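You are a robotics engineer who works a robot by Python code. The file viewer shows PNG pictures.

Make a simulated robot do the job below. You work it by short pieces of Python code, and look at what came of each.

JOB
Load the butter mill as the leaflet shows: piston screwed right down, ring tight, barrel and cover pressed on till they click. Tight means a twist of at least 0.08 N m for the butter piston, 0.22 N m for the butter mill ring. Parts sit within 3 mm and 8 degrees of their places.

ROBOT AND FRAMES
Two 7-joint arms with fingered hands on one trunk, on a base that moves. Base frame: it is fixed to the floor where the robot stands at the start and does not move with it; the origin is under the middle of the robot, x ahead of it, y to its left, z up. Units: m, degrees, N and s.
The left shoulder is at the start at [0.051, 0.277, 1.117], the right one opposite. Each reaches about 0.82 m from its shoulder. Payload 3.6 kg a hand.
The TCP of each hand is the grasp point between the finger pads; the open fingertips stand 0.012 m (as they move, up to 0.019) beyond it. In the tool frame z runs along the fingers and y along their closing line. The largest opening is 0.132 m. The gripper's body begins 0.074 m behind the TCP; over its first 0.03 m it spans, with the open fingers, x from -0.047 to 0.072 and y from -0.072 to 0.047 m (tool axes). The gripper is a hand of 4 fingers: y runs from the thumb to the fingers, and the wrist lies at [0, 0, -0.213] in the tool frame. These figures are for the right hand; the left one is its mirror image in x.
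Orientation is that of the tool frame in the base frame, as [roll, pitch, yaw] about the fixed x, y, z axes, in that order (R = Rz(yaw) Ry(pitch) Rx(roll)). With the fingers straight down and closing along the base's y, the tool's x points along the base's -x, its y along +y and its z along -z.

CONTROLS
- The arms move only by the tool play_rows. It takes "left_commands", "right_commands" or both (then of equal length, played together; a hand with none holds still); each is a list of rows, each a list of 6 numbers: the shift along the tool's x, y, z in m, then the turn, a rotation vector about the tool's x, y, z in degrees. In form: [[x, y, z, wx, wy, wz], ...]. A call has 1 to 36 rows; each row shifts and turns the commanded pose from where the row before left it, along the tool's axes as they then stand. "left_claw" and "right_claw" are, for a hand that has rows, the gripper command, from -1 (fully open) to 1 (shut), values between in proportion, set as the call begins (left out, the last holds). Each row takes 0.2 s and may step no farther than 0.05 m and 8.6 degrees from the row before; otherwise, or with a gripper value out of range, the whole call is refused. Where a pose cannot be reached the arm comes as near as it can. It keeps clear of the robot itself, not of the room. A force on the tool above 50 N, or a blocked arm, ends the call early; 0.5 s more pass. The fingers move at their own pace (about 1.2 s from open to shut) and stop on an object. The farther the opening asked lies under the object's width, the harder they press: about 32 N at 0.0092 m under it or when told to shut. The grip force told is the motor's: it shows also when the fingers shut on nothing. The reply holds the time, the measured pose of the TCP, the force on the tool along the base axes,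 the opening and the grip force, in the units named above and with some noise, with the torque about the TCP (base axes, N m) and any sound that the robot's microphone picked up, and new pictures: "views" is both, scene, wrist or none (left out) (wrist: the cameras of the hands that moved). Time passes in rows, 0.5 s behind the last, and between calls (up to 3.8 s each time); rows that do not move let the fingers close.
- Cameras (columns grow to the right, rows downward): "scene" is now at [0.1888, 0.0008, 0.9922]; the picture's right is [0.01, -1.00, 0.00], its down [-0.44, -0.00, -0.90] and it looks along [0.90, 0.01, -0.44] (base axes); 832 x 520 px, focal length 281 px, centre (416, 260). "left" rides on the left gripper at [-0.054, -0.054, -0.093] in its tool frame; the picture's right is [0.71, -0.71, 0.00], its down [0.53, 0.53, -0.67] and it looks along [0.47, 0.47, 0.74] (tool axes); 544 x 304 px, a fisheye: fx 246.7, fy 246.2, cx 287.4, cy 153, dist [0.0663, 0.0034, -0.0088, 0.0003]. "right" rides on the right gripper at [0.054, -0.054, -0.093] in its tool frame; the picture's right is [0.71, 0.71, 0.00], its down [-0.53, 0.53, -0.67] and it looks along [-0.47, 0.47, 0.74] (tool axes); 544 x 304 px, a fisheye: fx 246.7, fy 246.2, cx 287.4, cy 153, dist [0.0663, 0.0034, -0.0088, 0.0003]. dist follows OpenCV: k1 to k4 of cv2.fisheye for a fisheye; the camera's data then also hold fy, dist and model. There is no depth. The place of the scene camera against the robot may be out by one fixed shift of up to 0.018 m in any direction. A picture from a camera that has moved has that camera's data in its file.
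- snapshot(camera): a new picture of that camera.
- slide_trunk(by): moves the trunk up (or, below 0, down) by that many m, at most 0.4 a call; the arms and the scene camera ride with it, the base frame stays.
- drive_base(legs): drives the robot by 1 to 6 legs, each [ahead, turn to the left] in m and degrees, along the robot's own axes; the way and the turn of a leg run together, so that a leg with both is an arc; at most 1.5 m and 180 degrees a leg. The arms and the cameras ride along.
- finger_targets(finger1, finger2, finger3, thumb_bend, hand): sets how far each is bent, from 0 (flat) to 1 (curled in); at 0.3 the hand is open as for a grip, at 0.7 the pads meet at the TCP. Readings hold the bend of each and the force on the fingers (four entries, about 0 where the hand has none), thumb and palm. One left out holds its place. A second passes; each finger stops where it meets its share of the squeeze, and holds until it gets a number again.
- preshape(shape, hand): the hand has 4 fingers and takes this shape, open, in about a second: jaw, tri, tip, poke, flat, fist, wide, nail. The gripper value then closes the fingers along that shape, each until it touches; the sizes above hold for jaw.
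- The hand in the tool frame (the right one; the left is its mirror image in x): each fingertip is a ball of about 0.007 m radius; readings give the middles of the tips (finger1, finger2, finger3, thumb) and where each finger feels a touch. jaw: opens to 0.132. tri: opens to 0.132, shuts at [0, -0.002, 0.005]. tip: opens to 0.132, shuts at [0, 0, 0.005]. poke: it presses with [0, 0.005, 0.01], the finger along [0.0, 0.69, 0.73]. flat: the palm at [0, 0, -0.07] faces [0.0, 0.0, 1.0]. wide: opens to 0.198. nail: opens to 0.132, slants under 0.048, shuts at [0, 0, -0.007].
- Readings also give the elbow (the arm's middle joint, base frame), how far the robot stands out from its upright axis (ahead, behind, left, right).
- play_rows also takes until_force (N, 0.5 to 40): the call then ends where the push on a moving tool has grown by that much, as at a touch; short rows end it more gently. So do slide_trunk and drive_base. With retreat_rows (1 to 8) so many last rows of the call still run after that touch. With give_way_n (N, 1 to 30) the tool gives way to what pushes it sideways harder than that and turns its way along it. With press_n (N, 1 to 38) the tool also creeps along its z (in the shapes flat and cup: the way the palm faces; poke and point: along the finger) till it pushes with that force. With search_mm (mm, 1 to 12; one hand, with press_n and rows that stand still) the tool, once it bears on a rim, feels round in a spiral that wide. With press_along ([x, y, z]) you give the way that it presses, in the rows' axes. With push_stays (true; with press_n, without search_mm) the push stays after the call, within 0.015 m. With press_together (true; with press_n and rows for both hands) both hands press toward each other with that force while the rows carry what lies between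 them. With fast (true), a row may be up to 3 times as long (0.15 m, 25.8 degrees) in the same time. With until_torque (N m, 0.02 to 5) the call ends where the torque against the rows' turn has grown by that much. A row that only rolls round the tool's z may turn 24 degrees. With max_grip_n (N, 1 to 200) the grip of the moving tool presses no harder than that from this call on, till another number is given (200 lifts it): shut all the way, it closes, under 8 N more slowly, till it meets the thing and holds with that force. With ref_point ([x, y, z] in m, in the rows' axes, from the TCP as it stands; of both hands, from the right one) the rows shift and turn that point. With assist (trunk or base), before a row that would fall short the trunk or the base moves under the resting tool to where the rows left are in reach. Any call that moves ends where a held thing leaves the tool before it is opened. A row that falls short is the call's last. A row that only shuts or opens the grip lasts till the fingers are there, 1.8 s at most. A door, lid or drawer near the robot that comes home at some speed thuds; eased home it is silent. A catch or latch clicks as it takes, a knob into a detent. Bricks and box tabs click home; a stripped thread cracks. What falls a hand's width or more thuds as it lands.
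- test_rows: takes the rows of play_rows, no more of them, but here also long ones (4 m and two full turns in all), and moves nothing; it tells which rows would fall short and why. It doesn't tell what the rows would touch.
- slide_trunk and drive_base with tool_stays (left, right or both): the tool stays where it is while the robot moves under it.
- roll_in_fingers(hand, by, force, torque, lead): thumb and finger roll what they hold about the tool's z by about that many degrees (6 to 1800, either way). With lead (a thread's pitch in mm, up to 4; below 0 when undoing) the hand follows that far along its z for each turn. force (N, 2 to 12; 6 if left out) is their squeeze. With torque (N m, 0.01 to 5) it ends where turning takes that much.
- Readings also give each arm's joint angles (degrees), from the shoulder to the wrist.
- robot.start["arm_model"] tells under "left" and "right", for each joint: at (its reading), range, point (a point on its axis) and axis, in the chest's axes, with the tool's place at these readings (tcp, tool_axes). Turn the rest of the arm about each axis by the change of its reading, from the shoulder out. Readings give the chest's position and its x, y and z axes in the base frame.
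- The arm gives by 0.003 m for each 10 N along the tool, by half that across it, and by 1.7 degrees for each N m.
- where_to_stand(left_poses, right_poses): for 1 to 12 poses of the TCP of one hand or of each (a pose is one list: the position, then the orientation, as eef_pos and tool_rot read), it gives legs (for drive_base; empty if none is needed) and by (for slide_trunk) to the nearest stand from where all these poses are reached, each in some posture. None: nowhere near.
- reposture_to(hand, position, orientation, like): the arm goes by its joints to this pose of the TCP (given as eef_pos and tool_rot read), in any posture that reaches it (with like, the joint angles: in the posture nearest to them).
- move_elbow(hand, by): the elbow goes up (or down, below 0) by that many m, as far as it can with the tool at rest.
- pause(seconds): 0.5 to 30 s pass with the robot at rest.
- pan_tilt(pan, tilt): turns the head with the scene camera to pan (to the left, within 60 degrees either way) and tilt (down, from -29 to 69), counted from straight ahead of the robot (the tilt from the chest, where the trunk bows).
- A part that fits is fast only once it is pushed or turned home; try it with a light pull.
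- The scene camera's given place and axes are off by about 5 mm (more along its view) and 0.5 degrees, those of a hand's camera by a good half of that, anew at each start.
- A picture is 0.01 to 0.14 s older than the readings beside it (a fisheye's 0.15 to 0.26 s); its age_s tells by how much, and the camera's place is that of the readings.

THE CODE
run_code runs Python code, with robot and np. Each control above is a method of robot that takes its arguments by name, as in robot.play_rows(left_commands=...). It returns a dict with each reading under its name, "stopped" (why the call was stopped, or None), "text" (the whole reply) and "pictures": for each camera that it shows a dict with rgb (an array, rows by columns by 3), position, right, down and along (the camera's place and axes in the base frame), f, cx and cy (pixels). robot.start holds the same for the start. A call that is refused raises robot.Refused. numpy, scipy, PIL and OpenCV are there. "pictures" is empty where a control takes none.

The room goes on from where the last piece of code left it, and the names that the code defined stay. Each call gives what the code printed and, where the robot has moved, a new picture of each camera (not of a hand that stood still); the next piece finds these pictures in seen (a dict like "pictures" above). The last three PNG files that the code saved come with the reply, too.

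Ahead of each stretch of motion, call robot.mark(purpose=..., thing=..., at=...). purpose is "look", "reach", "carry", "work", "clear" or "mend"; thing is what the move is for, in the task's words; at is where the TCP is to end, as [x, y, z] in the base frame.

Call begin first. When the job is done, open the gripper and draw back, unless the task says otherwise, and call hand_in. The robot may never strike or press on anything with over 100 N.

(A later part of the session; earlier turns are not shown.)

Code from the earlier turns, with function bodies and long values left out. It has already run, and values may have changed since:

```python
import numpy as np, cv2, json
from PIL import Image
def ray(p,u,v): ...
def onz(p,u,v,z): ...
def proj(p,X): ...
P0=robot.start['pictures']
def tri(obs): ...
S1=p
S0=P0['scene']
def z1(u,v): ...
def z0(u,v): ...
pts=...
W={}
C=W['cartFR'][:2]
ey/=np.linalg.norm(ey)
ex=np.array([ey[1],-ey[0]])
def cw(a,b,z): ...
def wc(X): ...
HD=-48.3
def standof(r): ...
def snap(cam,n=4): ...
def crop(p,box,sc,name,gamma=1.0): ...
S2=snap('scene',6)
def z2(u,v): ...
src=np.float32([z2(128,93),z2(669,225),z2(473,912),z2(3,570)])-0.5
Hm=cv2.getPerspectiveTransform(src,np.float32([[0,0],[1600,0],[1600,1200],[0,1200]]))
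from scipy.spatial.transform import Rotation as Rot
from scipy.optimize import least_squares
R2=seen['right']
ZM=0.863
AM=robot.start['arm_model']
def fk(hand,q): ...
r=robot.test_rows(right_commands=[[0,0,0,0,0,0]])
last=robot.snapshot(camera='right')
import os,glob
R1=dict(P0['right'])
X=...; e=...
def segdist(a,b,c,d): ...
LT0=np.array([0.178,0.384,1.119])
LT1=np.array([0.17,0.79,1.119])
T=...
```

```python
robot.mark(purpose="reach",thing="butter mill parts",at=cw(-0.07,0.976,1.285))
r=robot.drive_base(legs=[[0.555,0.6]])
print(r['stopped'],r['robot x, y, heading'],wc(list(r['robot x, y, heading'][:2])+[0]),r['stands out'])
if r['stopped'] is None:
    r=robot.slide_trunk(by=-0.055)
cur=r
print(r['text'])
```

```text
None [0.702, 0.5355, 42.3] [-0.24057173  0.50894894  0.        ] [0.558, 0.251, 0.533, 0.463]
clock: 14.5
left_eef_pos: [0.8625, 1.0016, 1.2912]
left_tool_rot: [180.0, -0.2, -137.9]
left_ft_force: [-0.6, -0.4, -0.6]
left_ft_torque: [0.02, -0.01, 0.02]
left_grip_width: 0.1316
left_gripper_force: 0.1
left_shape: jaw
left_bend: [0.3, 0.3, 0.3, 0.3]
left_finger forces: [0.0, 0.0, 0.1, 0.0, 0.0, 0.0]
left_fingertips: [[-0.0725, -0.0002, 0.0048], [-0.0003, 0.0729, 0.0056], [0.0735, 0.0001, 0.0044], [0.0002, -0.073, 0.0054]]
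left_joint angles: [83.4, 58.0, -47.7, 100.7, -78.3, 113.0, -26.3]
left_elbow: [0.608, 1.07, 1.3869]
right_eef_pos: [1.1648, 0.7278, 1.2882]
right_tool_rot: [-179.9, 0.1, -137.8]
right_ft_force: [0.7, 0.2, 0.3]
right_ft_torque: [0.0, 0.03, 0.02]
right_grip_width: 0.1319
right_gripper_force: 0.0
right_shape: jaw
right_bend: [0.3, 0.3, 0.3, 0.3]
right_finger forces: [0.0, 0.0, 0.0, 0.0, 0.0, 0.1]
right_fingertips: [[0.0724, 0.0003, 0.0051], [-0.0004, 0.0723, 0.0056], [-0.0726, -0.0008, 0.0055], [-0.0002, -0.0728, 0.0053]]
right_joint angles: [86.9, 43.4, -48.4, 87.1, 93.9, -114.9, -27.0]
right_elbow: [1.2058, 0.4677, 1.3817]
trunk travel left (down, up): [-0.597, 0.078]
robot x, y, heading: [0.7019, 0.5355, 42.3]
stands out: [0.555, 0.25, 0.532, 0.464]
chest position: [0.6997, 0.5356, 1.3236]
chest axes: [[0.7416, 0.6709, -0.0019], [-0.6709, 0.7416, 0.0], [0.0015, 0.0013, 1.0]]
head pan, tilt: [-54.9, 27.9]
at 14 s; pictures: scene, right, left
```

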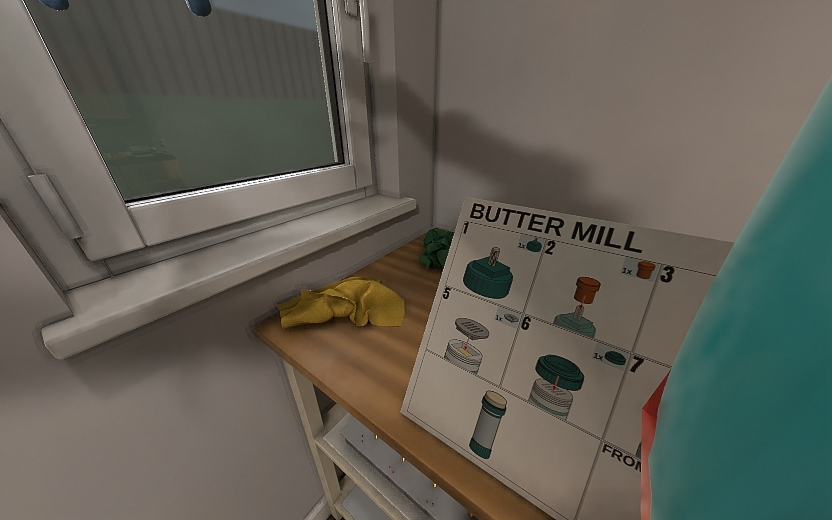

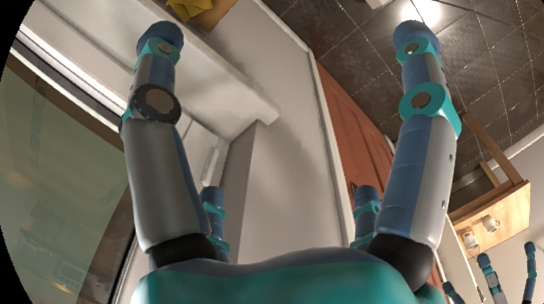

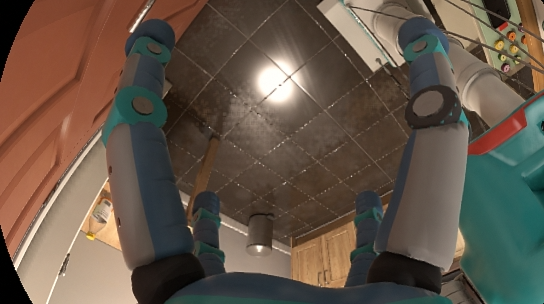

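```python
S3=snap('scene',6)
crop(S3,(430,210,670,470),5.5,'a.png',0.7)
def Rof(rpy): return Rot.from_euler('xyz',rpy,degrees=True).as_matrix()
def pose(r=None,hand='right'):
    r=r or cur
    return np.array(r[hand+'_eef_pos'],float),Rof(r[hand+'_tool_rot'])
def Rdown(psi):
    # psi: direction of the tool's x in the cart's axes (deg, anticlockwise from ex)
    a=np.radians(psi+HD); x=np.array([np.cos(a),np.sin(a),0]); z=np.array([0,0,-1.]); return np.stack([x,np.cross(z,x),z],1)
def psiof(R): return (np.degrees(np.arctan2(R[1,0],R[0,0]))-HD+180)%360-180
def rows_from(p0,R0,path):
    rows=[];p,R=p0,R0
    for q,Q in path:
        rows.append(list(R.T@(np.array(q)-p))+list(Rot.from_matrix(R.T@Q).as_rotvec(degrees=True))); p,R=np.array(q),Q
    return [[float(v) for v in w] for w in rows]
def chest(r=None):
    r=r or cur
    return np.array(r['chest position']),np.array(r['chest axes']).T
def armpts(r=None,q=None):
    r=r or cur; c,A=chest(r); t,R,P=fk('right',q if q is not None else r['right_joint angles'])
    return np.array([wc(c+A@x) for x in (P[1],P[3],P[5],t)])
def clear(r=None):
    a=armpts(r); return round(min(segdist(a[0],a[1],LT0,LT1),segdist(a[1],a[2],LT0,LT1),segdist(a[2],a[3],LT0,LT1)),3)
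print(armpts().round(3),wc(pose()[0]).round(4),psiof(pose()[1]),clear())
def ik(pw,R,q0,r=None,swz=None):
    c,A=chest(r); tp=A.T@(np.array(pw)-c); TR=A.T@R
    rg=np.array(AM['right']['range'],float)
    def f(q):
        t,Q,P=fk('right',q); e=list((t-tp)*100)+list(Rot.from_matrix(TR.T@Q).as_rotvec()*20)+list((q-q0)*0.001)
        if swz is not None: e.append(((c+A@P[3])[2]-swz)*3)
        return e
    s=least_squares(f,np.clip(q0,rg[:,0]+.01,rg[:,1]-.01),bounds=(rg[:,0],rg[:,1])); return s.x,np.linalg.norm(s.fun[:6])
q0=np.array(cur['right_joint angles'])
for n,t in T.items():
    for zE in (1.3,1.4):
        q,e=ik(cw(*t),Rdown(180),q0,swz=zE); a=armpts(q=q); print(n,zE,q.round(0),round(e,2),a[1].round(2),round(min(segdist(a[0],a[1],LT0,LT1),segdist(a[1],a[2],LT0,LT1)),3))
```

```text
[[ 0.035  0.548  1.343]
 [ 0.144  0.839  1.381]
 [-0.076  0.982  1.505]
 [-0.076  0.982  1.292]] [-0.0763  0.9824  1.2882] -89.50000000000001 0.257
piston 1.3 [-13. 107. -72. 118.  26. -12.  67.] 0.01 [0.35 0.53 1.39] 0.147
piston 1.4 [  0. 107. -86. 118.  22. -12.  70.] 0.0 [0.35 0.53 1.39] 0.147
base 1.3 [-66.  99. -13.  82. 150. -25. -67.] 0.02 [0.35 0.48 1.38] 0.236
base 1.4 [-58. 103. -27.  82. 164. -23. -77.] 0.0 [0.35 0.5  1.39] 0.235
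top 1.3 [  94.  147. -136.   91.  102.  -59.  -46.] 0.01 [0.29 0.37 1.39] 0.247
top 1.4 [  90.  145. -136.   91.  106.  -55.  -47.] 0.0 [0.29 0.38 1.4 ] 0.25
hi 1.3 [  64.  147. -112.   95.  121.  -62.  -53.] 0.05 [0.26 0.38 1.48] 0.257
hi 1.4 [  64.  147. -112.   95.  121.  -61.  -53.] 0.02 [0.26 0.38 1.48] 0.257
barrel 1.3 [-66. 123. -49. 115.  88.  28.   6.] 0.01 [0.33 0.58 1.44] 0.203
barrel 1.4 [-66. 123. -49. 115.  88.  28.   6.] 0.0 [0.33 0.58 1.44] 0.203
butter 1.3 [  2.  88. -33. 106.  78. -60.  21.] 0.0 [0.35 0.56 1.3 ] 0.125
butter 1.4 [  75.   94. -125.  107.   89.  -35.   24.] 0.0 [0.33 0.64 1.39] 0.125
disc 1.3 [ 41.  81. -97.  61. 124. -40. -26.] 0.0 [0.33 0.65 1.29] 0.191
disc 1.4 [  63.   75. -140.   61.  164.  -31.  -47.] 0.01 [0.31 0.7  1.31] 0.204
ring 1.3 [ -3.  90. -54.  67. 122. -39. -39.] 0.0 [0.35 0.54 1.3 ] 0.195
ring 1.4 [  41.   91. -120.   67.  161.  -29.  -62.] 0.01 [0.35 0.61 1.33] 0.209
cover 1.3 [  50.  100. -147.  101.   75.    8.   19.] 0.01 [0.35 0.57 1.37] 0.208
cover 1.4 [  39.  102. -133.  101.   64.    5.   28.] 0.01 [0.35 0.56 1.37] 0.208
at 14 s; pictures: a.png
```

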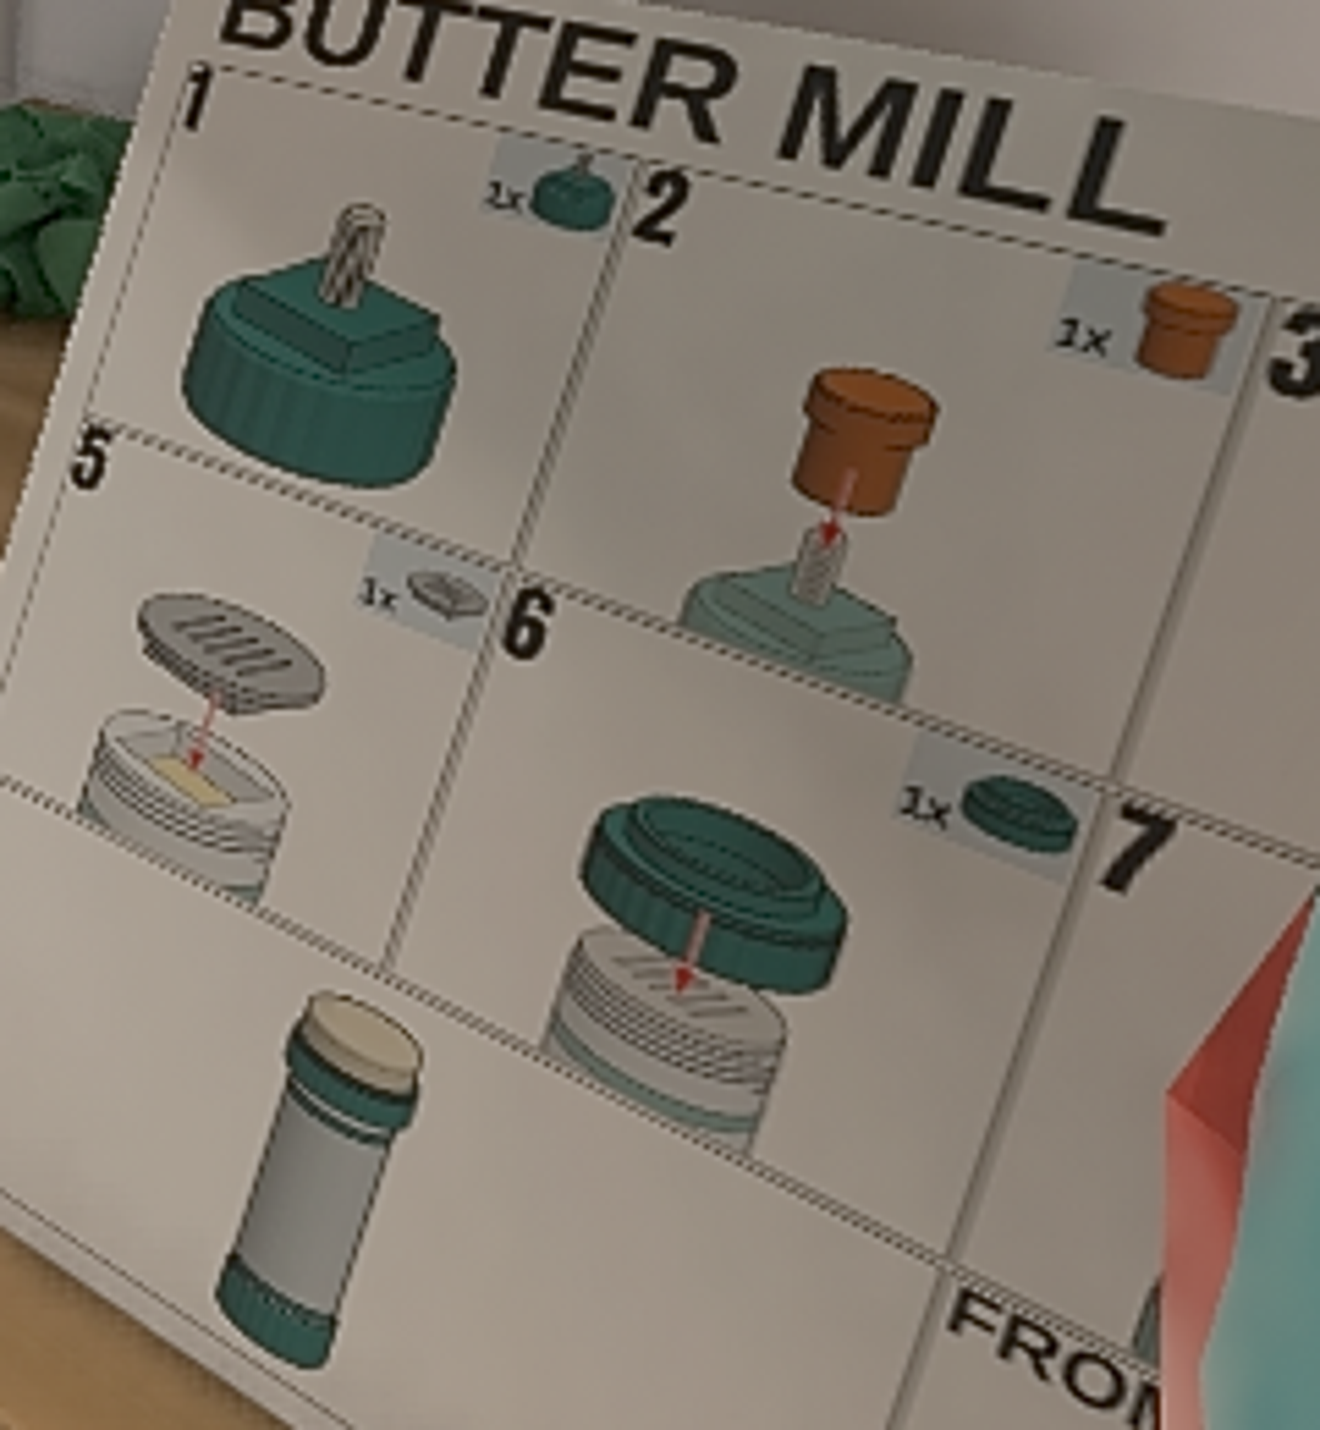

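```python
from scipy.interpolate import CubicSpline
CMD={}
def plan(wps,step=0.04,dang=7.5,start=None,minrows=1,ease=True):
    """wps: list of (ex,ey,z,psi) in the cart's axes, psi unwrapped; smooth path from the commanded pose"""
    s0=np.array(start if start is not None else CMD['p'],float)
    Wp=np.array([s0]+[list(w) for w in wps],float)
    d=np.maximum(np.linalg.norm(np.diff(Wp[:,:3],axis=0),axis=1)/step,np.abs(np.diff(Wp[:,3]))/dang)
    t=np.r_[0,np.cumsum(np.maximum(d,1e-6))]
    if len(Wp)>2:
        from scipy.interpolate import PchipInterpolator
        f=PchipInterpolator(t,Wp)
    else: f=lambda x: Wp[0]+(Wp[1]-Wp[0])*np.asarray(x)[:,None]/t[-1]
    n=max(minrows,int(np.ceil(t[-1])))
    while True:
        u=np.arange(1,n+1)/n
        if ease and n>=4:
            w=np.ones(n); w[0]=w[-1]=0.45
            if n>=8: w[1]=w[-2]=0.8
            u=np.cumsum(w)/w.sum()
        Q=f(u*t[-1]); D=np.diff(np.vstack([s0,Q]),axis=0)
        if np.linalg.norm(D[:,:3],axis=1).max()<=min(step*1.12,0.049) and np.abs(D[:,3]).max()<=dang*1.1: return Q
        n+=1
def torows(Q,p0=None,R0=None):
    if p0 is None: p0,R0=np.array(cw(*CMD['p'][:3])),Rdown(CMD['p'][3])
    return rows_from(p0,R0,[(cw(*q[:3]),Rdown(q[3])) for q in Q])
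def claw(w): return float(np.clip(1-w/0.066,-1,1))
def show(r):
    p,R=pose(r); zc=R[:,2]
    F=np.array(r['right_ft_force']);Tq=np.array(r['right_ft_torque'])
    print('stop:',r['stopped'],'| tcp',wc(p).round(4),'psi',round(psiof(R),1),'tilt',np.degrees([zc[:2]@ex,zc[:2]@ey]).round(1),'| F',np.array([F[:2]@ex,F[:2]@ey,F[2]]).round(1),'T',Tq,'| w',r['right_grip_width'],r['right_gripper_force'])
    print('   q',r['right_joint angles'],'elbow',wc(r['right_elbow']).round(3),'clear',clear(r),'chest z',r['chest position'][2])
    known=set(robot.start.keys())
    for k in r:
        if k not in known: print('   ',k,':',r[k])
def play(rows,**kw):
    global cur
    r=robot.play_rows(right_commands=rows,**kw); cur=r; show(r); return r
def go(wps,w=None,step=0.04,dang=7.5,hold=0,minrows=1,**kw):
    Q=plan(wps,step,dang,minrows=minrows); rows=torows(Q)+[[0.]*6]*hold
    if w is not None: kw['right_claw']=claw(w)
    r=play(rows,**kw); CMD['p']=np.array(Q[-1]); return r
p0,R0=pose(); CMD['p']=np.r_[wc(p0),psiof(R0)]
Q=plan([(0.15,0.93,1.255,-125),(0.30,0.82,1.215,-160),(0.345,0.70,1.17,-180)])
print(Q.round(3))
rows=torows(Q,p0,R0)
t=robot.test_rows(right_commands=rows); print(t['text'])
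if 'every row is in reach' in t['text']:
    robot.mark(purpose="reach",thing="butter piston",at=cw(*Q[-1][:3]))
    r=play(rows,right_claw=claw(0.09)); CMD['p']=Q[-1]
    H1=snap('right'); crop(H1,(0,0,544,304),3,'a.png')
```

```text
[[-5.70000e-02  9.81000e-01  1.28600e+00 -9.20210e+01]
 [-2.20000e-02  9.78000e-01  1.28200e+00 -9.66510e+01]
 [ 1.90000e-02  9.70000e-01  1.27700e+00 -1.02686e+02]
 [ 6.00000e-02  9.60000e-01  1.27100e+00 -1.08980e+02]
 [ 9.80000e-02  9.49000e-01  1.26500e+00 -1.15509e+02]
 [ 1.36000e-01  9.35000e-01  1.25800e+00 -1.22253e+02]
 [ 1.72000e-01  9.21000e-01  1.25100e+00 -1.29325e+02]
 [ 2.10000e-01  9.01000e-01  1.24300e+00 -1.37067e+02]
 [ 2.46000e-01  8.76000e-01  1.23400e+00 -1.45090e+02]
 [ 2.77000e-01  8.48000e-01  1.22500e+00 -1.52933e+02]
 [ 3.00000e-01  8.19000e-01  1.21500e+00 -1.60136e+02]
 [ 3.18000e-01  7.87000e-01  1.20300e+00 -1.66686e+02]
 [ 3.33000e-01  7.51000e-01  1.18900e+00 -1.72846e+02]
 [ 3.42000e-01  7.19000e-01  1.17700e+00 -1.77494e+02]
 [ 3.45000e-01  7.00000e-01  1.17000e+00 -1.80000e+02]]
every row is in reach
right fingertips at the last pose, as now bent (base frame): [[1.186, 0.279, 1.166], [1.288, 0.273, 1.165], [1.282, 0.171, 1.166], [1.179, 0.176, 1.166]]
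stop: None | tcp [0.3457 0.6998 1.1722] psi -179.9 tilt [-0.1 -0.3] | F [ 0.2 -0.6  0.9] T [-0.03  0.02 -0.01] | w 0.0885 0.0
   q [63.7, 138.0, -84.0, 120.4, 111.6, -70.0, -6.4] elbow [0.288 0.432 1.476] clear 0.182 chest z 1.3196
    right joints allow a turn about the tool's z of : [190.0, -170.0]
at 19 s; pictures: scene, right, a.png
```

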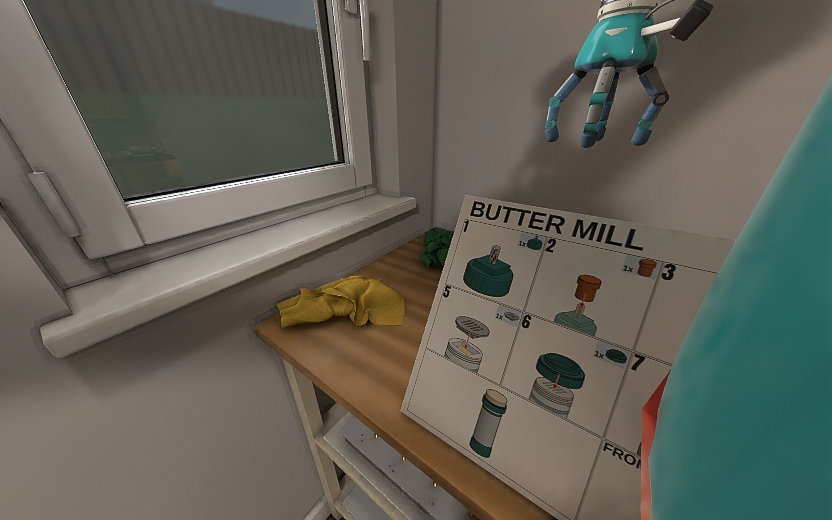

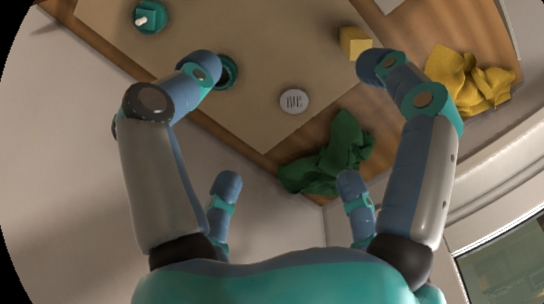

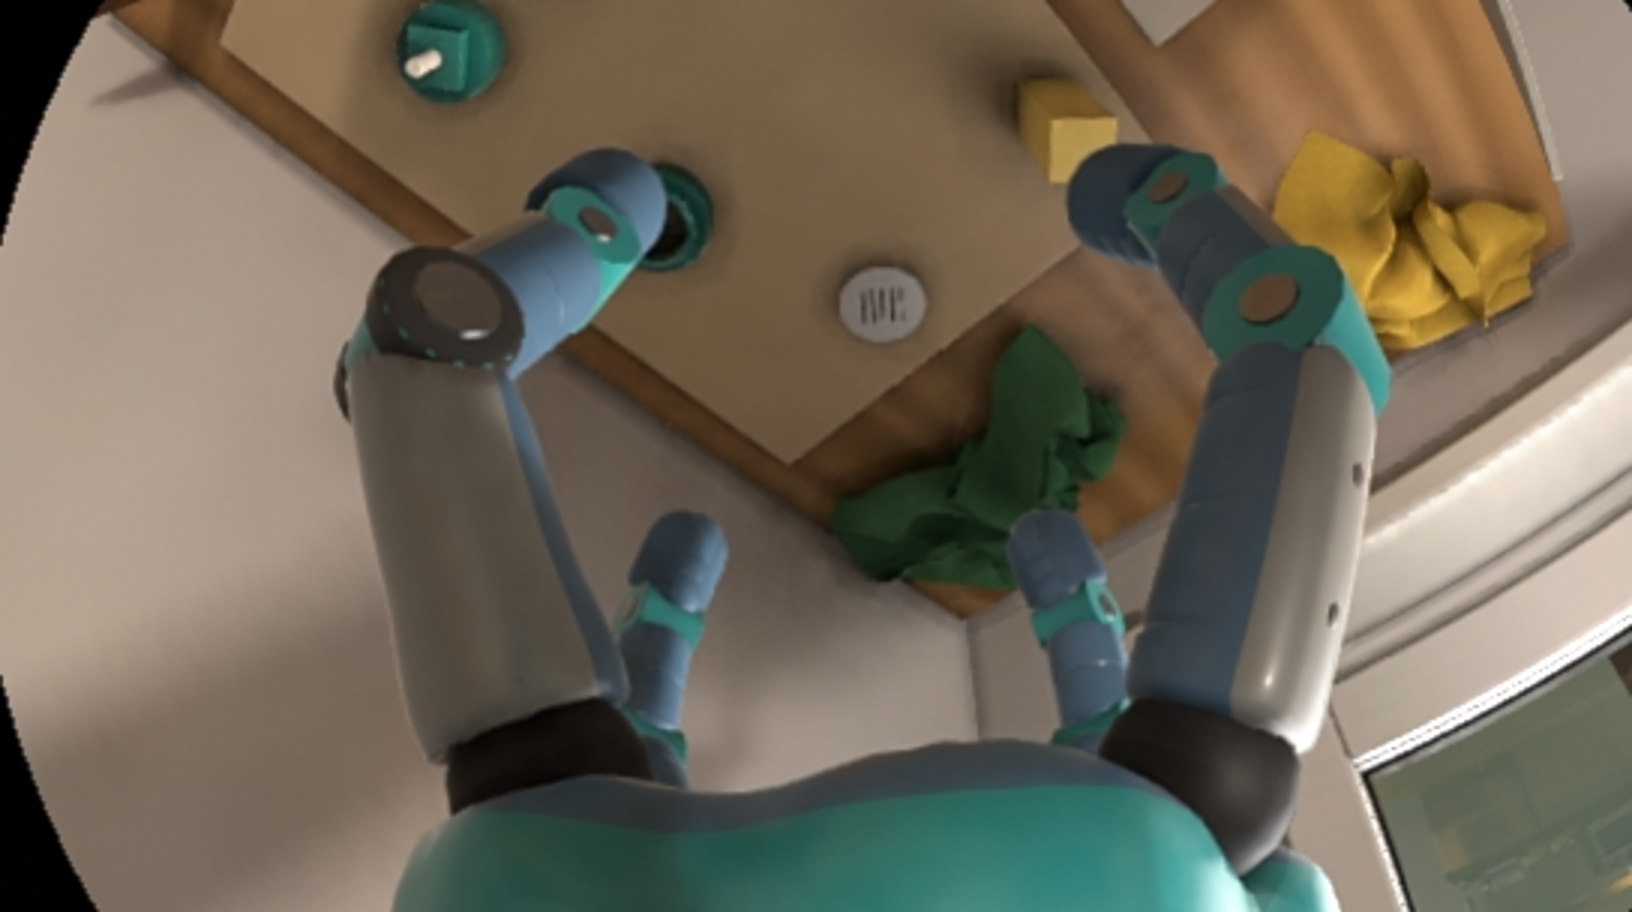

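```python
robot.mark(purpose="reach",thing="butter piston",at=cw(0.323,0.556,1.04))
r=go([(0.33,0.60,1.11,-190),(0.323,0.556,1.04,-195)],w=0.07)
H2=snap('right'); crop(H2,(0,0,544,304),3,'a.png')
print(r['right_fingertips'],r['right_bend'])
```

```text
stop: None | tcp [0.3351 0.6393 1.1414] psi 174.0 tilt [-0.1 -0.2] | F [-0.   0.6 -0.1] T [-0.03 -0.04  0.01] | w 0.0586 0.0
   q [58.6, 146.7, -91.6, 128.4, 109.9, -59.4, -5.5] elbow [0.258 0.397 1.495] clear 0.165 chest z 1.3209
    right hand out of reach, approached as far as the arm can : row 3 (row 3: joint 2 at its end (1 is at the shoulder); short by 0.034 m and 3.0 degrees)
    right joints allow a turn about the tool's z of : [180.0, -160.0]
[[0.0308, -0.0002, 0.0022], [0.0006, 0.0309, 0.003], [-0.0316, 0.0004, 0.0023], [0.0002, -0.0345, 0.0037]] [0.56, 0.56, 0.56, 0.51]
at 20 s; pictures: scene, right, a.png
```

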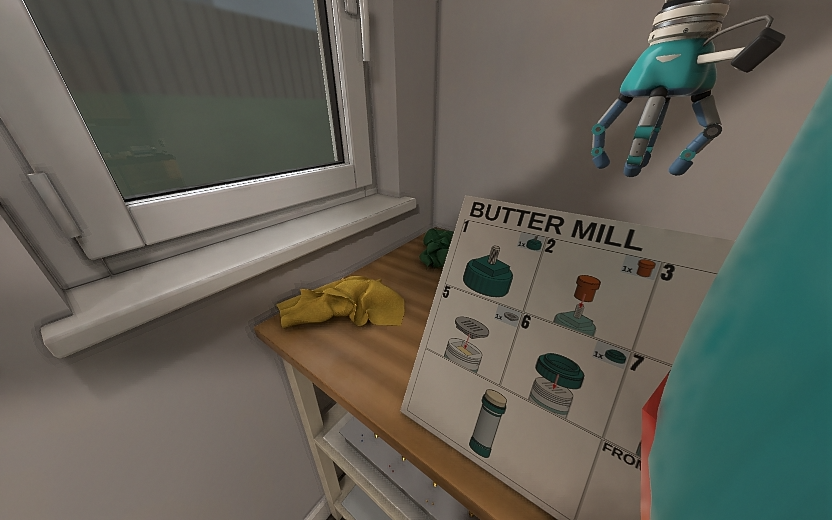

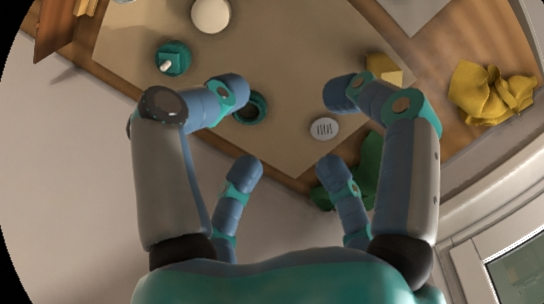

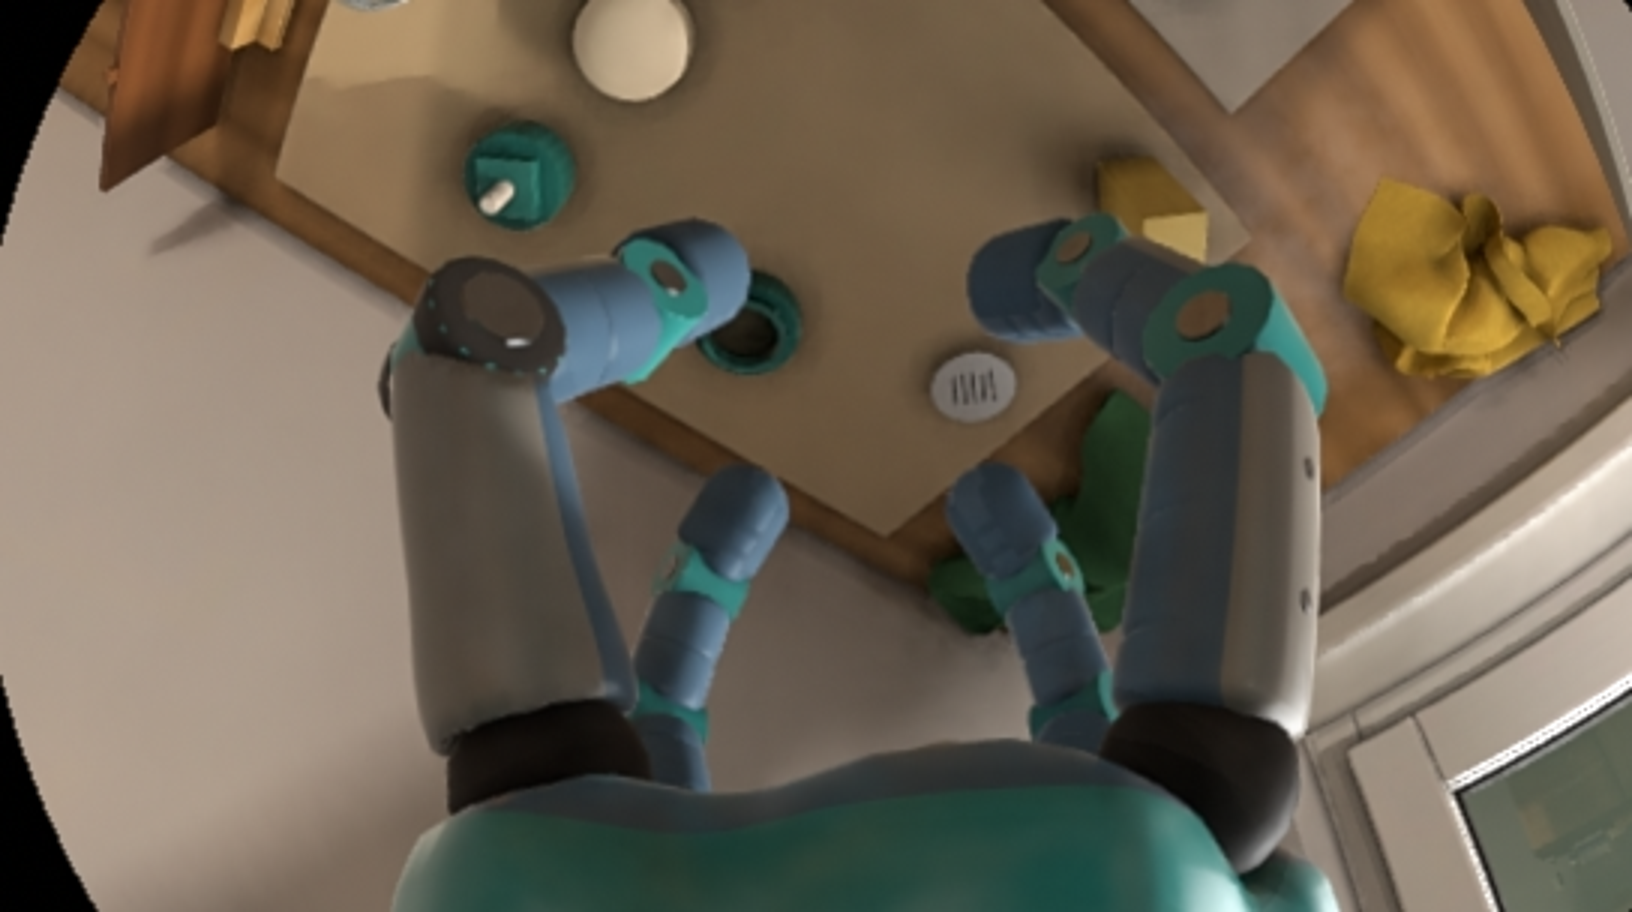

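```python
rg=np.array(AM['right']['range'],float)
def sweep(t,dey=0,dz=0,psi=-180,q0=None):
    c,A=chest(); c=c+np.r_[ey*dey,dz]
    tp=A.T@(np.array(cw(*t))-c); TR=A.T@Rdown(psi)
    out=[]
    for sw in range(-90,91,15):
        def f(q):
            tt,Q,P=fk('right',q); Sx,E,Wr=c+A@P[1],c+A@P[3],c+A@P[5]
            u=(Wr-Sx)/np.linalg.norm(Wr-Sx);up=np.array([0,0,1.])-u*u[2];up/=np.linalg.norm(up);bk=np.cross(u,up)
            s=np.degrees(np.arctan2((E-Sx)@bk,(E-Sx)@up))
            return list((tt-tp)*100)+list(Rot.from_matrix(TR.T@Q).as_rotvec()*20)+[(s-sw)*0.1]
        best=None
        for qi in ([60,140,-90,110,110,-60,0],[60,90,-120,100,120,-40,0],[0,110,-70,100,90,-30,0]):
            s=least_squares(f,qi,bounds=(rg[:,0],rg[:,1]),max_nfev=60)
            if np.linalg.norm(s.fun)<0.05: best=s.x;break
        if best is not None:
            tt,Q,P=fk('right',best);a=[wc(c+A@x) for x in (P[1],P[3],P[5])]
            out.append((sw,[int(v) for v in best[:6].round()],round(float(min(segdist(a[0],a[1],LT0,LT1),segdist(a[1],a[2],LT0,LT1))),2)))
    return out
import time;t0=time.time()
for n in ('piston','base','hi','barrel','butter','disc'):
    print(n)
    for o in sweep(T[n]): print('   ',o)
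print(time.time()-t0)
```

```text
piston
    (0, [58, 106, -147, 117, 1, -11], 0.15)
    (15, [-62, 103, -17, 116, 48, -16], 0.15)
    (60, [-65, 66, 13, 116, 62, -50], 0.14)
    (75, [-61, 54, 19, 116, 59, -61], 0.13)
    (90, [-56, 43, 25, 116, 55, -73], 0.1)
base
    (60, [-63, 70, 21, 82, 94, -52], 0.2)
    (75, [-57, 61, 28, 83, 83, -63], 0.17)
    (90, [-51, 53, 36, 83, 73, -73], 0.14)
hi
    (15, [23, 141, -100, 96, 159, -46], 0.25)
    (30, [42, 143, -106, 95, 140, -51], 0.25)
    (45, [60, 146, -110, 95, 125, -59], 0.25)
barrel
    (-30, [-60, 123, -54, 116, 86, 27], 0.2)
    (-15, [0, 121, -107, 116, 69, 15], 0.2)
    (0, [43, 128, -140, 115, 0, 7], 0.2)
butter
    (45, [65, 96, -112, 108, 88, -39], 0.13)
    (60, [18, 94, -55, 107, 83, -52], 0.13)
    (75, [-3, 85, -25, 106, 76, -65], 0.13)
    (90, [-10, 74, -10, 106, 69, -76], 0.13)
disc
    (15, [61, 77, -133, 61, 155, -32], 0.2)
    (30, [49, 81, -109, 62, 133, -37], 0.19)
    (45, [33, 82, -82, 62, 115, -44], 0.18)
    (60, [19, 79, -57, 62, 100, -52], 0.17)
    (75, [10, 74, -35, 61, 88, -60], 0.15)
    (90, [5, 67, -18, 61, 76, -68], 0.13)
11.044080257415771
at 20 s; pictures: none, as the robot has not moved
```

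```python
p0,R0=pose(); CMD['p']=np.r_[wc(p0)-[0,0,0.002],psiof(R0)-360]
print(CMD['p'])
seq=[('abovepiston',.321,.554,1.04),('piston',.321,.554,.89),('up',.33,.554,.99),('abovebase',.485,.52,.99),('base',.485,.52,.925),('up',.47,.51,1.04),('abovebarrel',.369,.446,1.04),('barrel',.369,.446,.975),('up',.38,.45,1.08),('abovebase',.485,.52,1.08),('barrelon',.485,.52,1.0),('up',.48,.53,1.06),('abovebutter',.287,.787,1.02),('butter',.287,.787,.92),('up',.33,.72,1.1),('hi',.485,.52,1.11),('in',.485,.52,1.04),('up',.48,.55,1.06),('abovedisc',.44,.815,.95),('disc',.44,.815,.872),('up',.46,.68,1.05),('top',.485,.52,1.04),('abovering',.495,.675,1.0),('ring',.495,.675,.875)]
for dey in (0,0.06,0.1,0.15,0.2,0.25):
  for dz in (0,):
    path=[(cw(a,b+dey,z-dz),Rdown(-190)) for n,a,b,z in seq]
    t=robot.test_rows(right_commands=rows_from(p0,R0,path)); print(dey,dz,t['text'].split('\n')[0][:420])
```

```text
[   0.33510881    0.63932387    1.1394     -186.        ]
0 0 right hand would fall short: row 5 (row 5: joint 3, 5 at its end (1 is at the shoulder); short by 0.032 m and 0.0 degrees; another posture of the arm reaches the last pose; with assist the robot looks for a place from which the rows are in reach)
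0.06 0 every row is in reach
0.1 0 every row is in reach
0.15 0 right hand would fall short: row 19, 20 (row 19: the arm is stretched; short by 0.004 m and 0.0 degrees; another posture of the arm reaches the last pose; with assist the robot looks for a place from which the rows are in reach)
0.2 0 right hand would fall short: row 19, 20, 21, 24 (row 19: the arm is stretched; short by 0.059 m and 0.0 degrees; the last pose is in reach with the trunk moved by -0.05 m; with assist the robot looks for a place from which the rows are in reach)
0.25 0 right hand would fall short: row 19, 20, 21, 23, 24 (row 19: the arm is stretched; short by 0.114 m and 0.0 degrees; the last pose is in reach with the trunk moved by -0.15 m; with assist the robot looks for a place from which the rows are in reach)
at 20 s; pictures: scene
```

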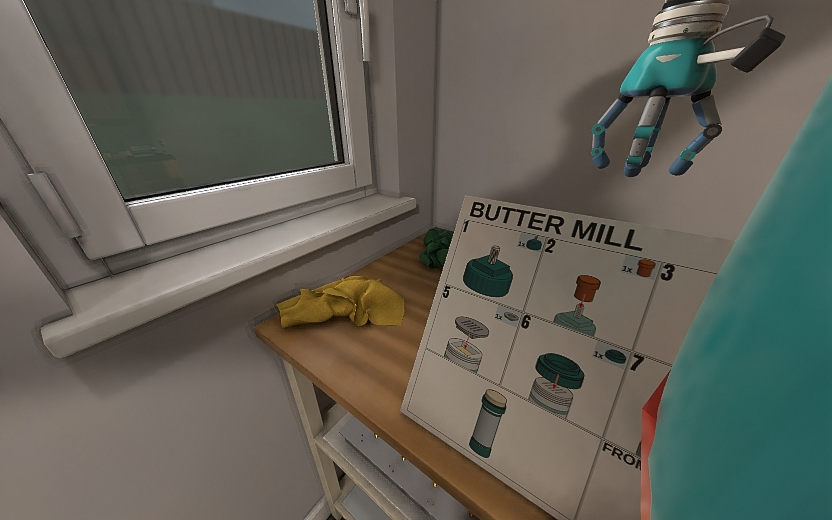

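```python
robot.mark(purpose="reach",thing="butter piston",at=cw(0.336,0.53,1.14))
r=robot.drive_base(legs=[[-0.11,0]]); cur=r; show(r)
print(wc(list(r['robot x, y, heading'][:2])+[0]),r['robot x, y, heading'])
print(r['right_fingertips'],r['right_bend'])
H3=snap('right'); crop(H3,(0,0,544,304),3,'a.png')
for n in ('piston','base','hi','barrel','butter','disc'):
    print(n)
    for o in sweep(T[n]): print('   ',o)
```

```text
stop: None | tcp [0.3378 0.5268 1.1412] psi 174.0 tilt [-0.1 -0.1] | F [-0.4 -0.2  0. ] T [0.   0.02 0.  ] | w 0.0693 0.1
   q [58.6, 146.7, -91.6, 128.4, 109.9, -59.5, -5.6] elbow [0.261 0.286 1.498] clear 0.164 chest z 1.3197
[-0.2422348   0.39163243  0.        ] [0.6133, 0.4587, 42.1]
[[0.0411, 0.0002, 0.0048], [-0.0001, 0.0417, 0.0058], [-0.0413, 0.0001, 0.0046], [-0.0004, -0.0406, 0.0054]] [0.49, 0.49, 0.49, 0.49]
piston
    (30, [12, 103, -77, 113, 71, -26], 0.15)
    (45, [-33, 95, -23, 111, 72, -38], 0.15)
    (60, [-41, 83, -6, 111, 69, -49], 0.15)
    (75, [-41, 71, 4, 111, 65, -61], 0.15)
    (90, [-39, 59, 11, 111, 59, -73], 0.14)
base
    (15, [35, 104, -110, 82, 149, -27], 0.23)
    (30, [-34, 100, -29, 80, 126, -35], 0.22)
    (45, [-45, 91, -7, 79, 110, -44], 0.21)
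    (60, [-45, 82, 5, 79, 96, -53], 0.2)
    (75, [-42, 73, 15, 80, 85, -63], 0.18)
    (90, [-38, 64, 23, 80, 74, -73], 0.15)
hi
    (15, [3, 136, -73, 93, 159, -47], 0.24)
    (30, [27, 134, -84, 93, 141, -53], 0.25)
    (45, [52, 134, -96, 93, 126, -60], 0.25)
    (60, [75, 136, -107, 93, 113, -70], 0.25)
    (75, [96, 140, -114, 92, 101, -80], 0.25)
    (90, [113, 144, -118, 92, 90, -90], 0.23)
barrel
    (-15, [-54, 131, -44, 117, 75, 14], 0.2)
    (15, [36, 124, -114, 118, 104, -14], 0.2)
    (30, [69, 132, -138, 117, 91, -27], 0.2)
    (45, [86, 141, -145, 116, 84, -40], 0.2)
butter
    (30, [88, 73, -140, 85, 123, -33], 0.13)
    (45, [74, 79, -117, 86, 107, -43], 0.13)
    (60, [55, 82, -88, 86, 95, -54], 0.13)
    (75, [36, 79, -59, 86, 85, -65], 0.13)
    (90, [23, 72, -37, 85, 75, -75], 0.13)
disc
at 21 s; pictures: scene, right, left, a.png
```

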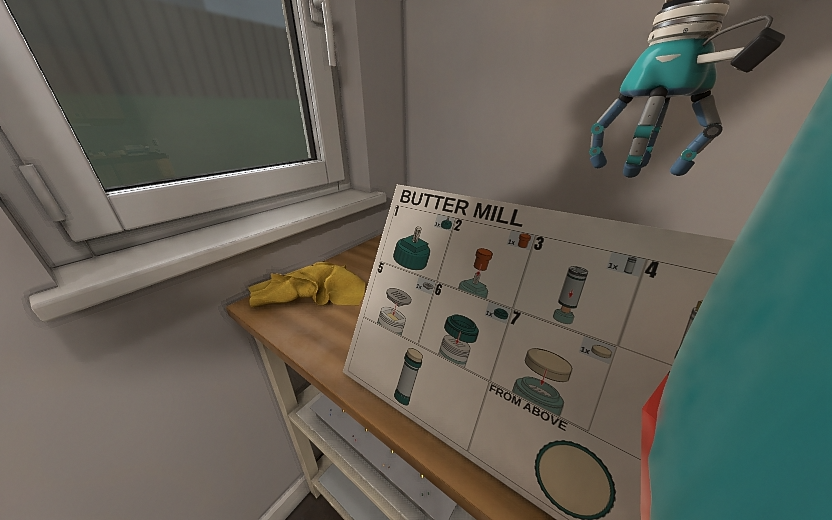

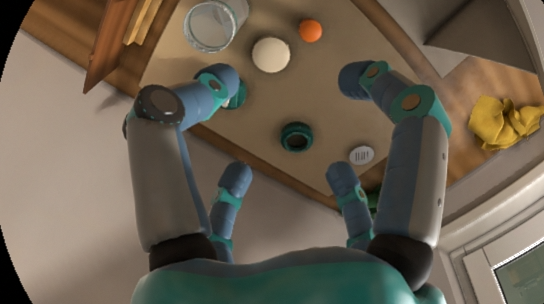

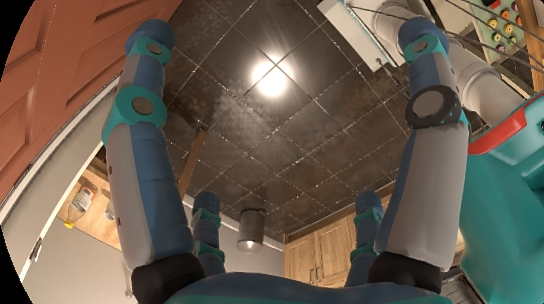

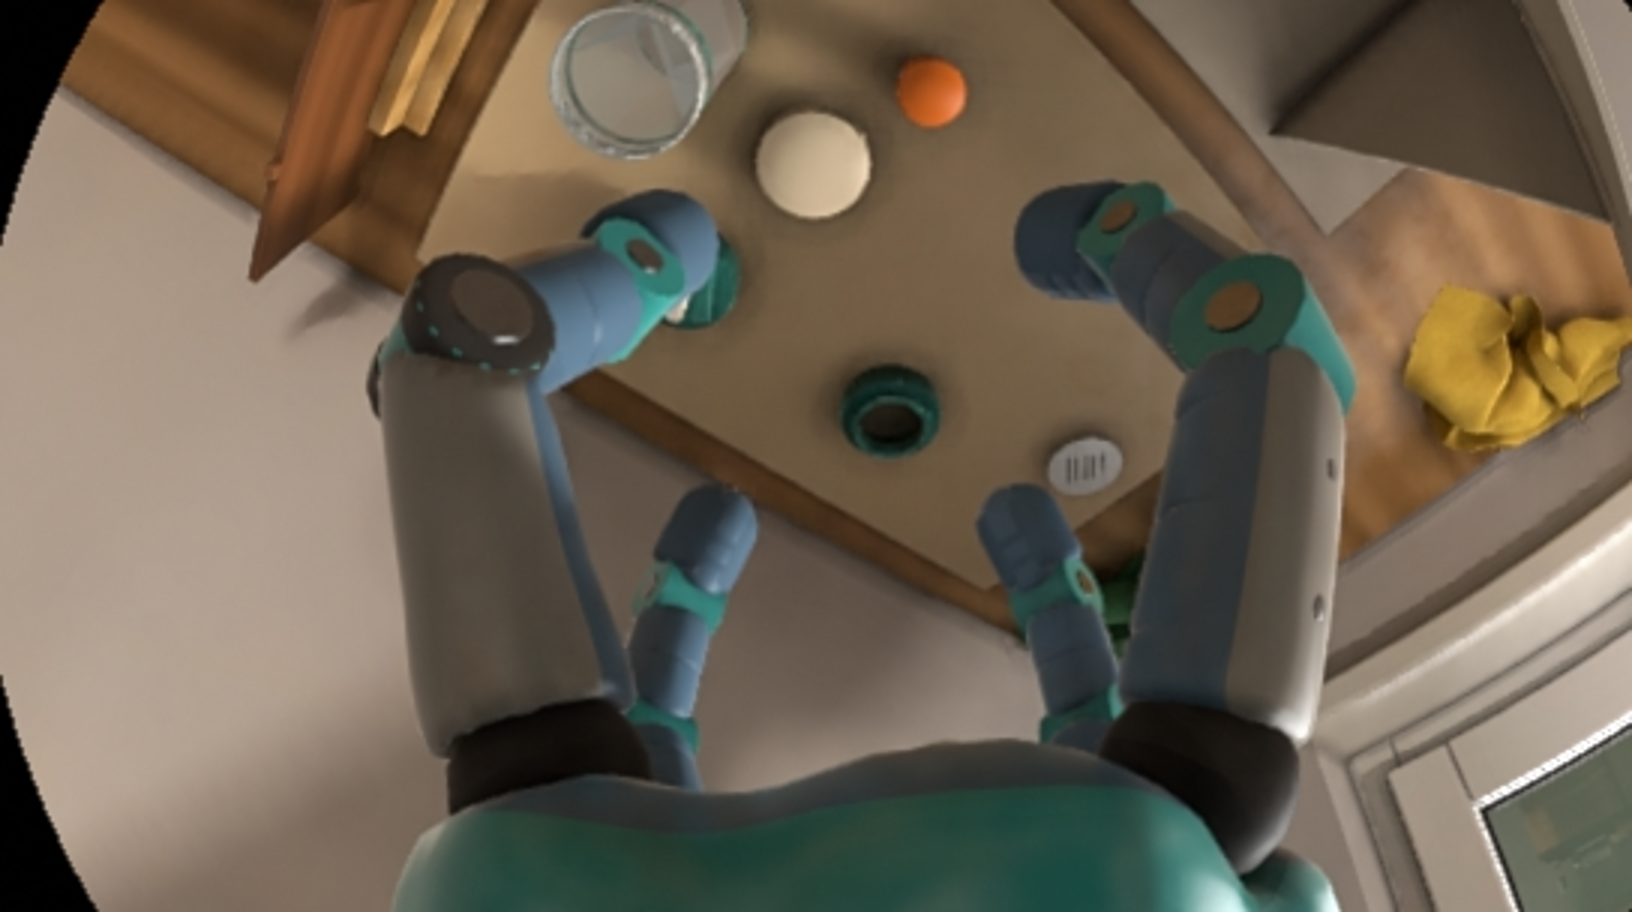

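```python
from PIL import ImageDraw
def cwa(P):
    P=np.atleast_2d(np.array(P,float)); return np.c_[C[None]+P[:,:1]*ex[None]+P[:,1:2]*ey[None],P[:,2]]
def top(p,c,z,half=0.045,n=720,gamma=0.8,grid=0.01,circles=(),sq=()):
    # plan view: right = +ex, up = +ey
    a=c[0]+(np.arange(n)+.5-n/2)*2*half/n; b=c[1]-(np.arange(n)+.5-n/2)*2*half/n
    A,B=np.meshgrid(a,b); uv=proj(p,cwa(np.c_[A.ravel(),B.ravel(),np.full(A.size,z)])).reshape(n,n,2)-0.5
    im=cv2.remap(p['rgb'],uv[...,0].astype(np.float32),uv[...,1].astype(np.float32),cv2.INTER_CUBIC)
    im=Image.fromarray(((im/255.)**gamma*255).astype(np.uint8)); d=ImageDraw.Draw(im); s=n/2/half
    f=lambda x,y:((x-c[0])*s+n/2,n/2-(y-c[1])*s)
    if grid:
        for x in np.arange(np.ceil((c[0]-half)/grid)*grid,c[0]+half,grid):
            u=f(x,0)[0]; d.line([(u,0),(u,10)],fill='yellow'); d.text((u+2,10),'%d'%round(x*1000),fill='yellow')
        for y in np.arange(np.ceil((c[1]-half)/grid)*grid,c[1]+half,grid):
            v=f(0,y)[1]; d.line([(0,v),(10,v)],fill='yellow'); d.text((12,v-5),'%d'%round(y*1000),fill='yellow')
    for (x,y,r) in circles:
        u,v=f(x,y); d.ellipse([u-r*s,v-r*s,u+r*s,v+r*s],outline='red'); d.line([(u-5,v),(u+5,v)],fill='red'); d.line([(u,v-5),(u,v+5)],fill='red')
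    for (x,y,h,an) in sq:
        q=[f(x+h*2**.5*np.cos(np.radians(an+45+90*k)),y+h*2**.5*np.sin(np.radians(an+45+90*k))) for k in range(5)]; d.line(q,fill='magenta')
    return im
def sheet(ims,name,cols=None):
    cols=cols or len(ims); rows=-(-len(ims)//cols); w=max(i.width for i in ims);h=max(i.height for i in ims)
    o=Image.new('RGB',(w*cols,h*rows))
    for k,i in enumerate(ims): o.paste(i,((k%cols)*w,(k//cols)*h))
    o.save(name)
def T3(*obs):
    X,e=tri([(p,u/3,v/3) for p,u,v in obs]); return wc(X).round(4),e
print('disc',T3((H1,883,304),(H2,973,387),(H3,1085,466)))
print('cover',T3((H2,632,42),(H3,814,164)))
print('spindle',T3((H1,413,67),(H2,489,204)))
print('mat far corner',T3((H1,791,465),(H2,885,537),(H3,988,590)))
print('mat corner',T3((H1,220,43),(H2,276,177),(H3,418,255)))
print('leaf base corner',T3((H1,1159,46),(H2,1232,114),(H3,1331,236)))
print('butter corner',T3((H1,1049,119),(H2,1143,217)),T3((H1,1116,118),(H2,1206,213)))
print('boss corners',T3((H1,408,24),(H2,477,157)),T3((H1,468,31),(H2,539,160)),T3((H1,464,91),(H2,537,221)))
print('piston',wc(onz(H3,932/3,93/3,0.897)).round(4))
print('barrel',wc(onz(H3,628/3,80/3,0.992)).round(4))
crop(H3,(170,0,340,90),9,'a.png')
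crop(H2,(140,25,210,90),14,'b.png',0.7)
S4=snap('scene'); crop(S4,(540,245,610,335),12,'c.png',0.6)
```

```text
disc (array([0.4471, 0.8196, 0.8555]), [array([ 0.2, -0.7]), array([0.6, 0.3]), array([-0.7,  0.3])])
cover (array([0.3921, 0.5416, 0.8645]), [array([ 0.2, -0.3]), array([-0.2,  0.2])])
spindle (array([0.5012, 0.5204, 0.8877]), [array([ 0.6, -0.3]), array([-0.6,  0.4])])
mat far corner (array([0.5958, 0.8729, 0.8487]), [array([-0.1, -0.9]), array([1. , 0.3]), array([-0.8,  0.5])])
mat corner (array([0.5914, 0.3746, 0.8459]), [array([ 1. , -1.3]), array([0.3, 0.1]), array([-1.3,  1.4])])
leaf base corner (array([0.2215, 0.8088, 0.8433]), [array([ 0.3, -0.7]), array([1. , 0.1]), array([-1.1,  0.4])])
butter corner (array([0.2963, 0.7766, 0.9131]), [array([ 0.6, -0.3]), array([-0.6,  0.3])]) (array([0.2719, 0.7954, 0.9183]), [array([0., 0.]), array([ 0., -0.])])
boss corners (array([0.4921, 0.4992, 0.8689]), [array([ 0.7, -0.3]), array([-0.8,  0.4])]) (array([0.4765, 0.5297, 0.8634]), [array([ 0.6, -0.2]), array([-0.6,  0.3])]) (array([0.5086, 0.5453, 0.8636]), [array([-0.2,  0.1]), array([ 0.1, -0.1])])
piston [0.3214 0.5562 0.897 ]
barrel [0.3647 0.4542 0.992 ]
at 21 s; pictures: a.png, b.png, c.png
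```

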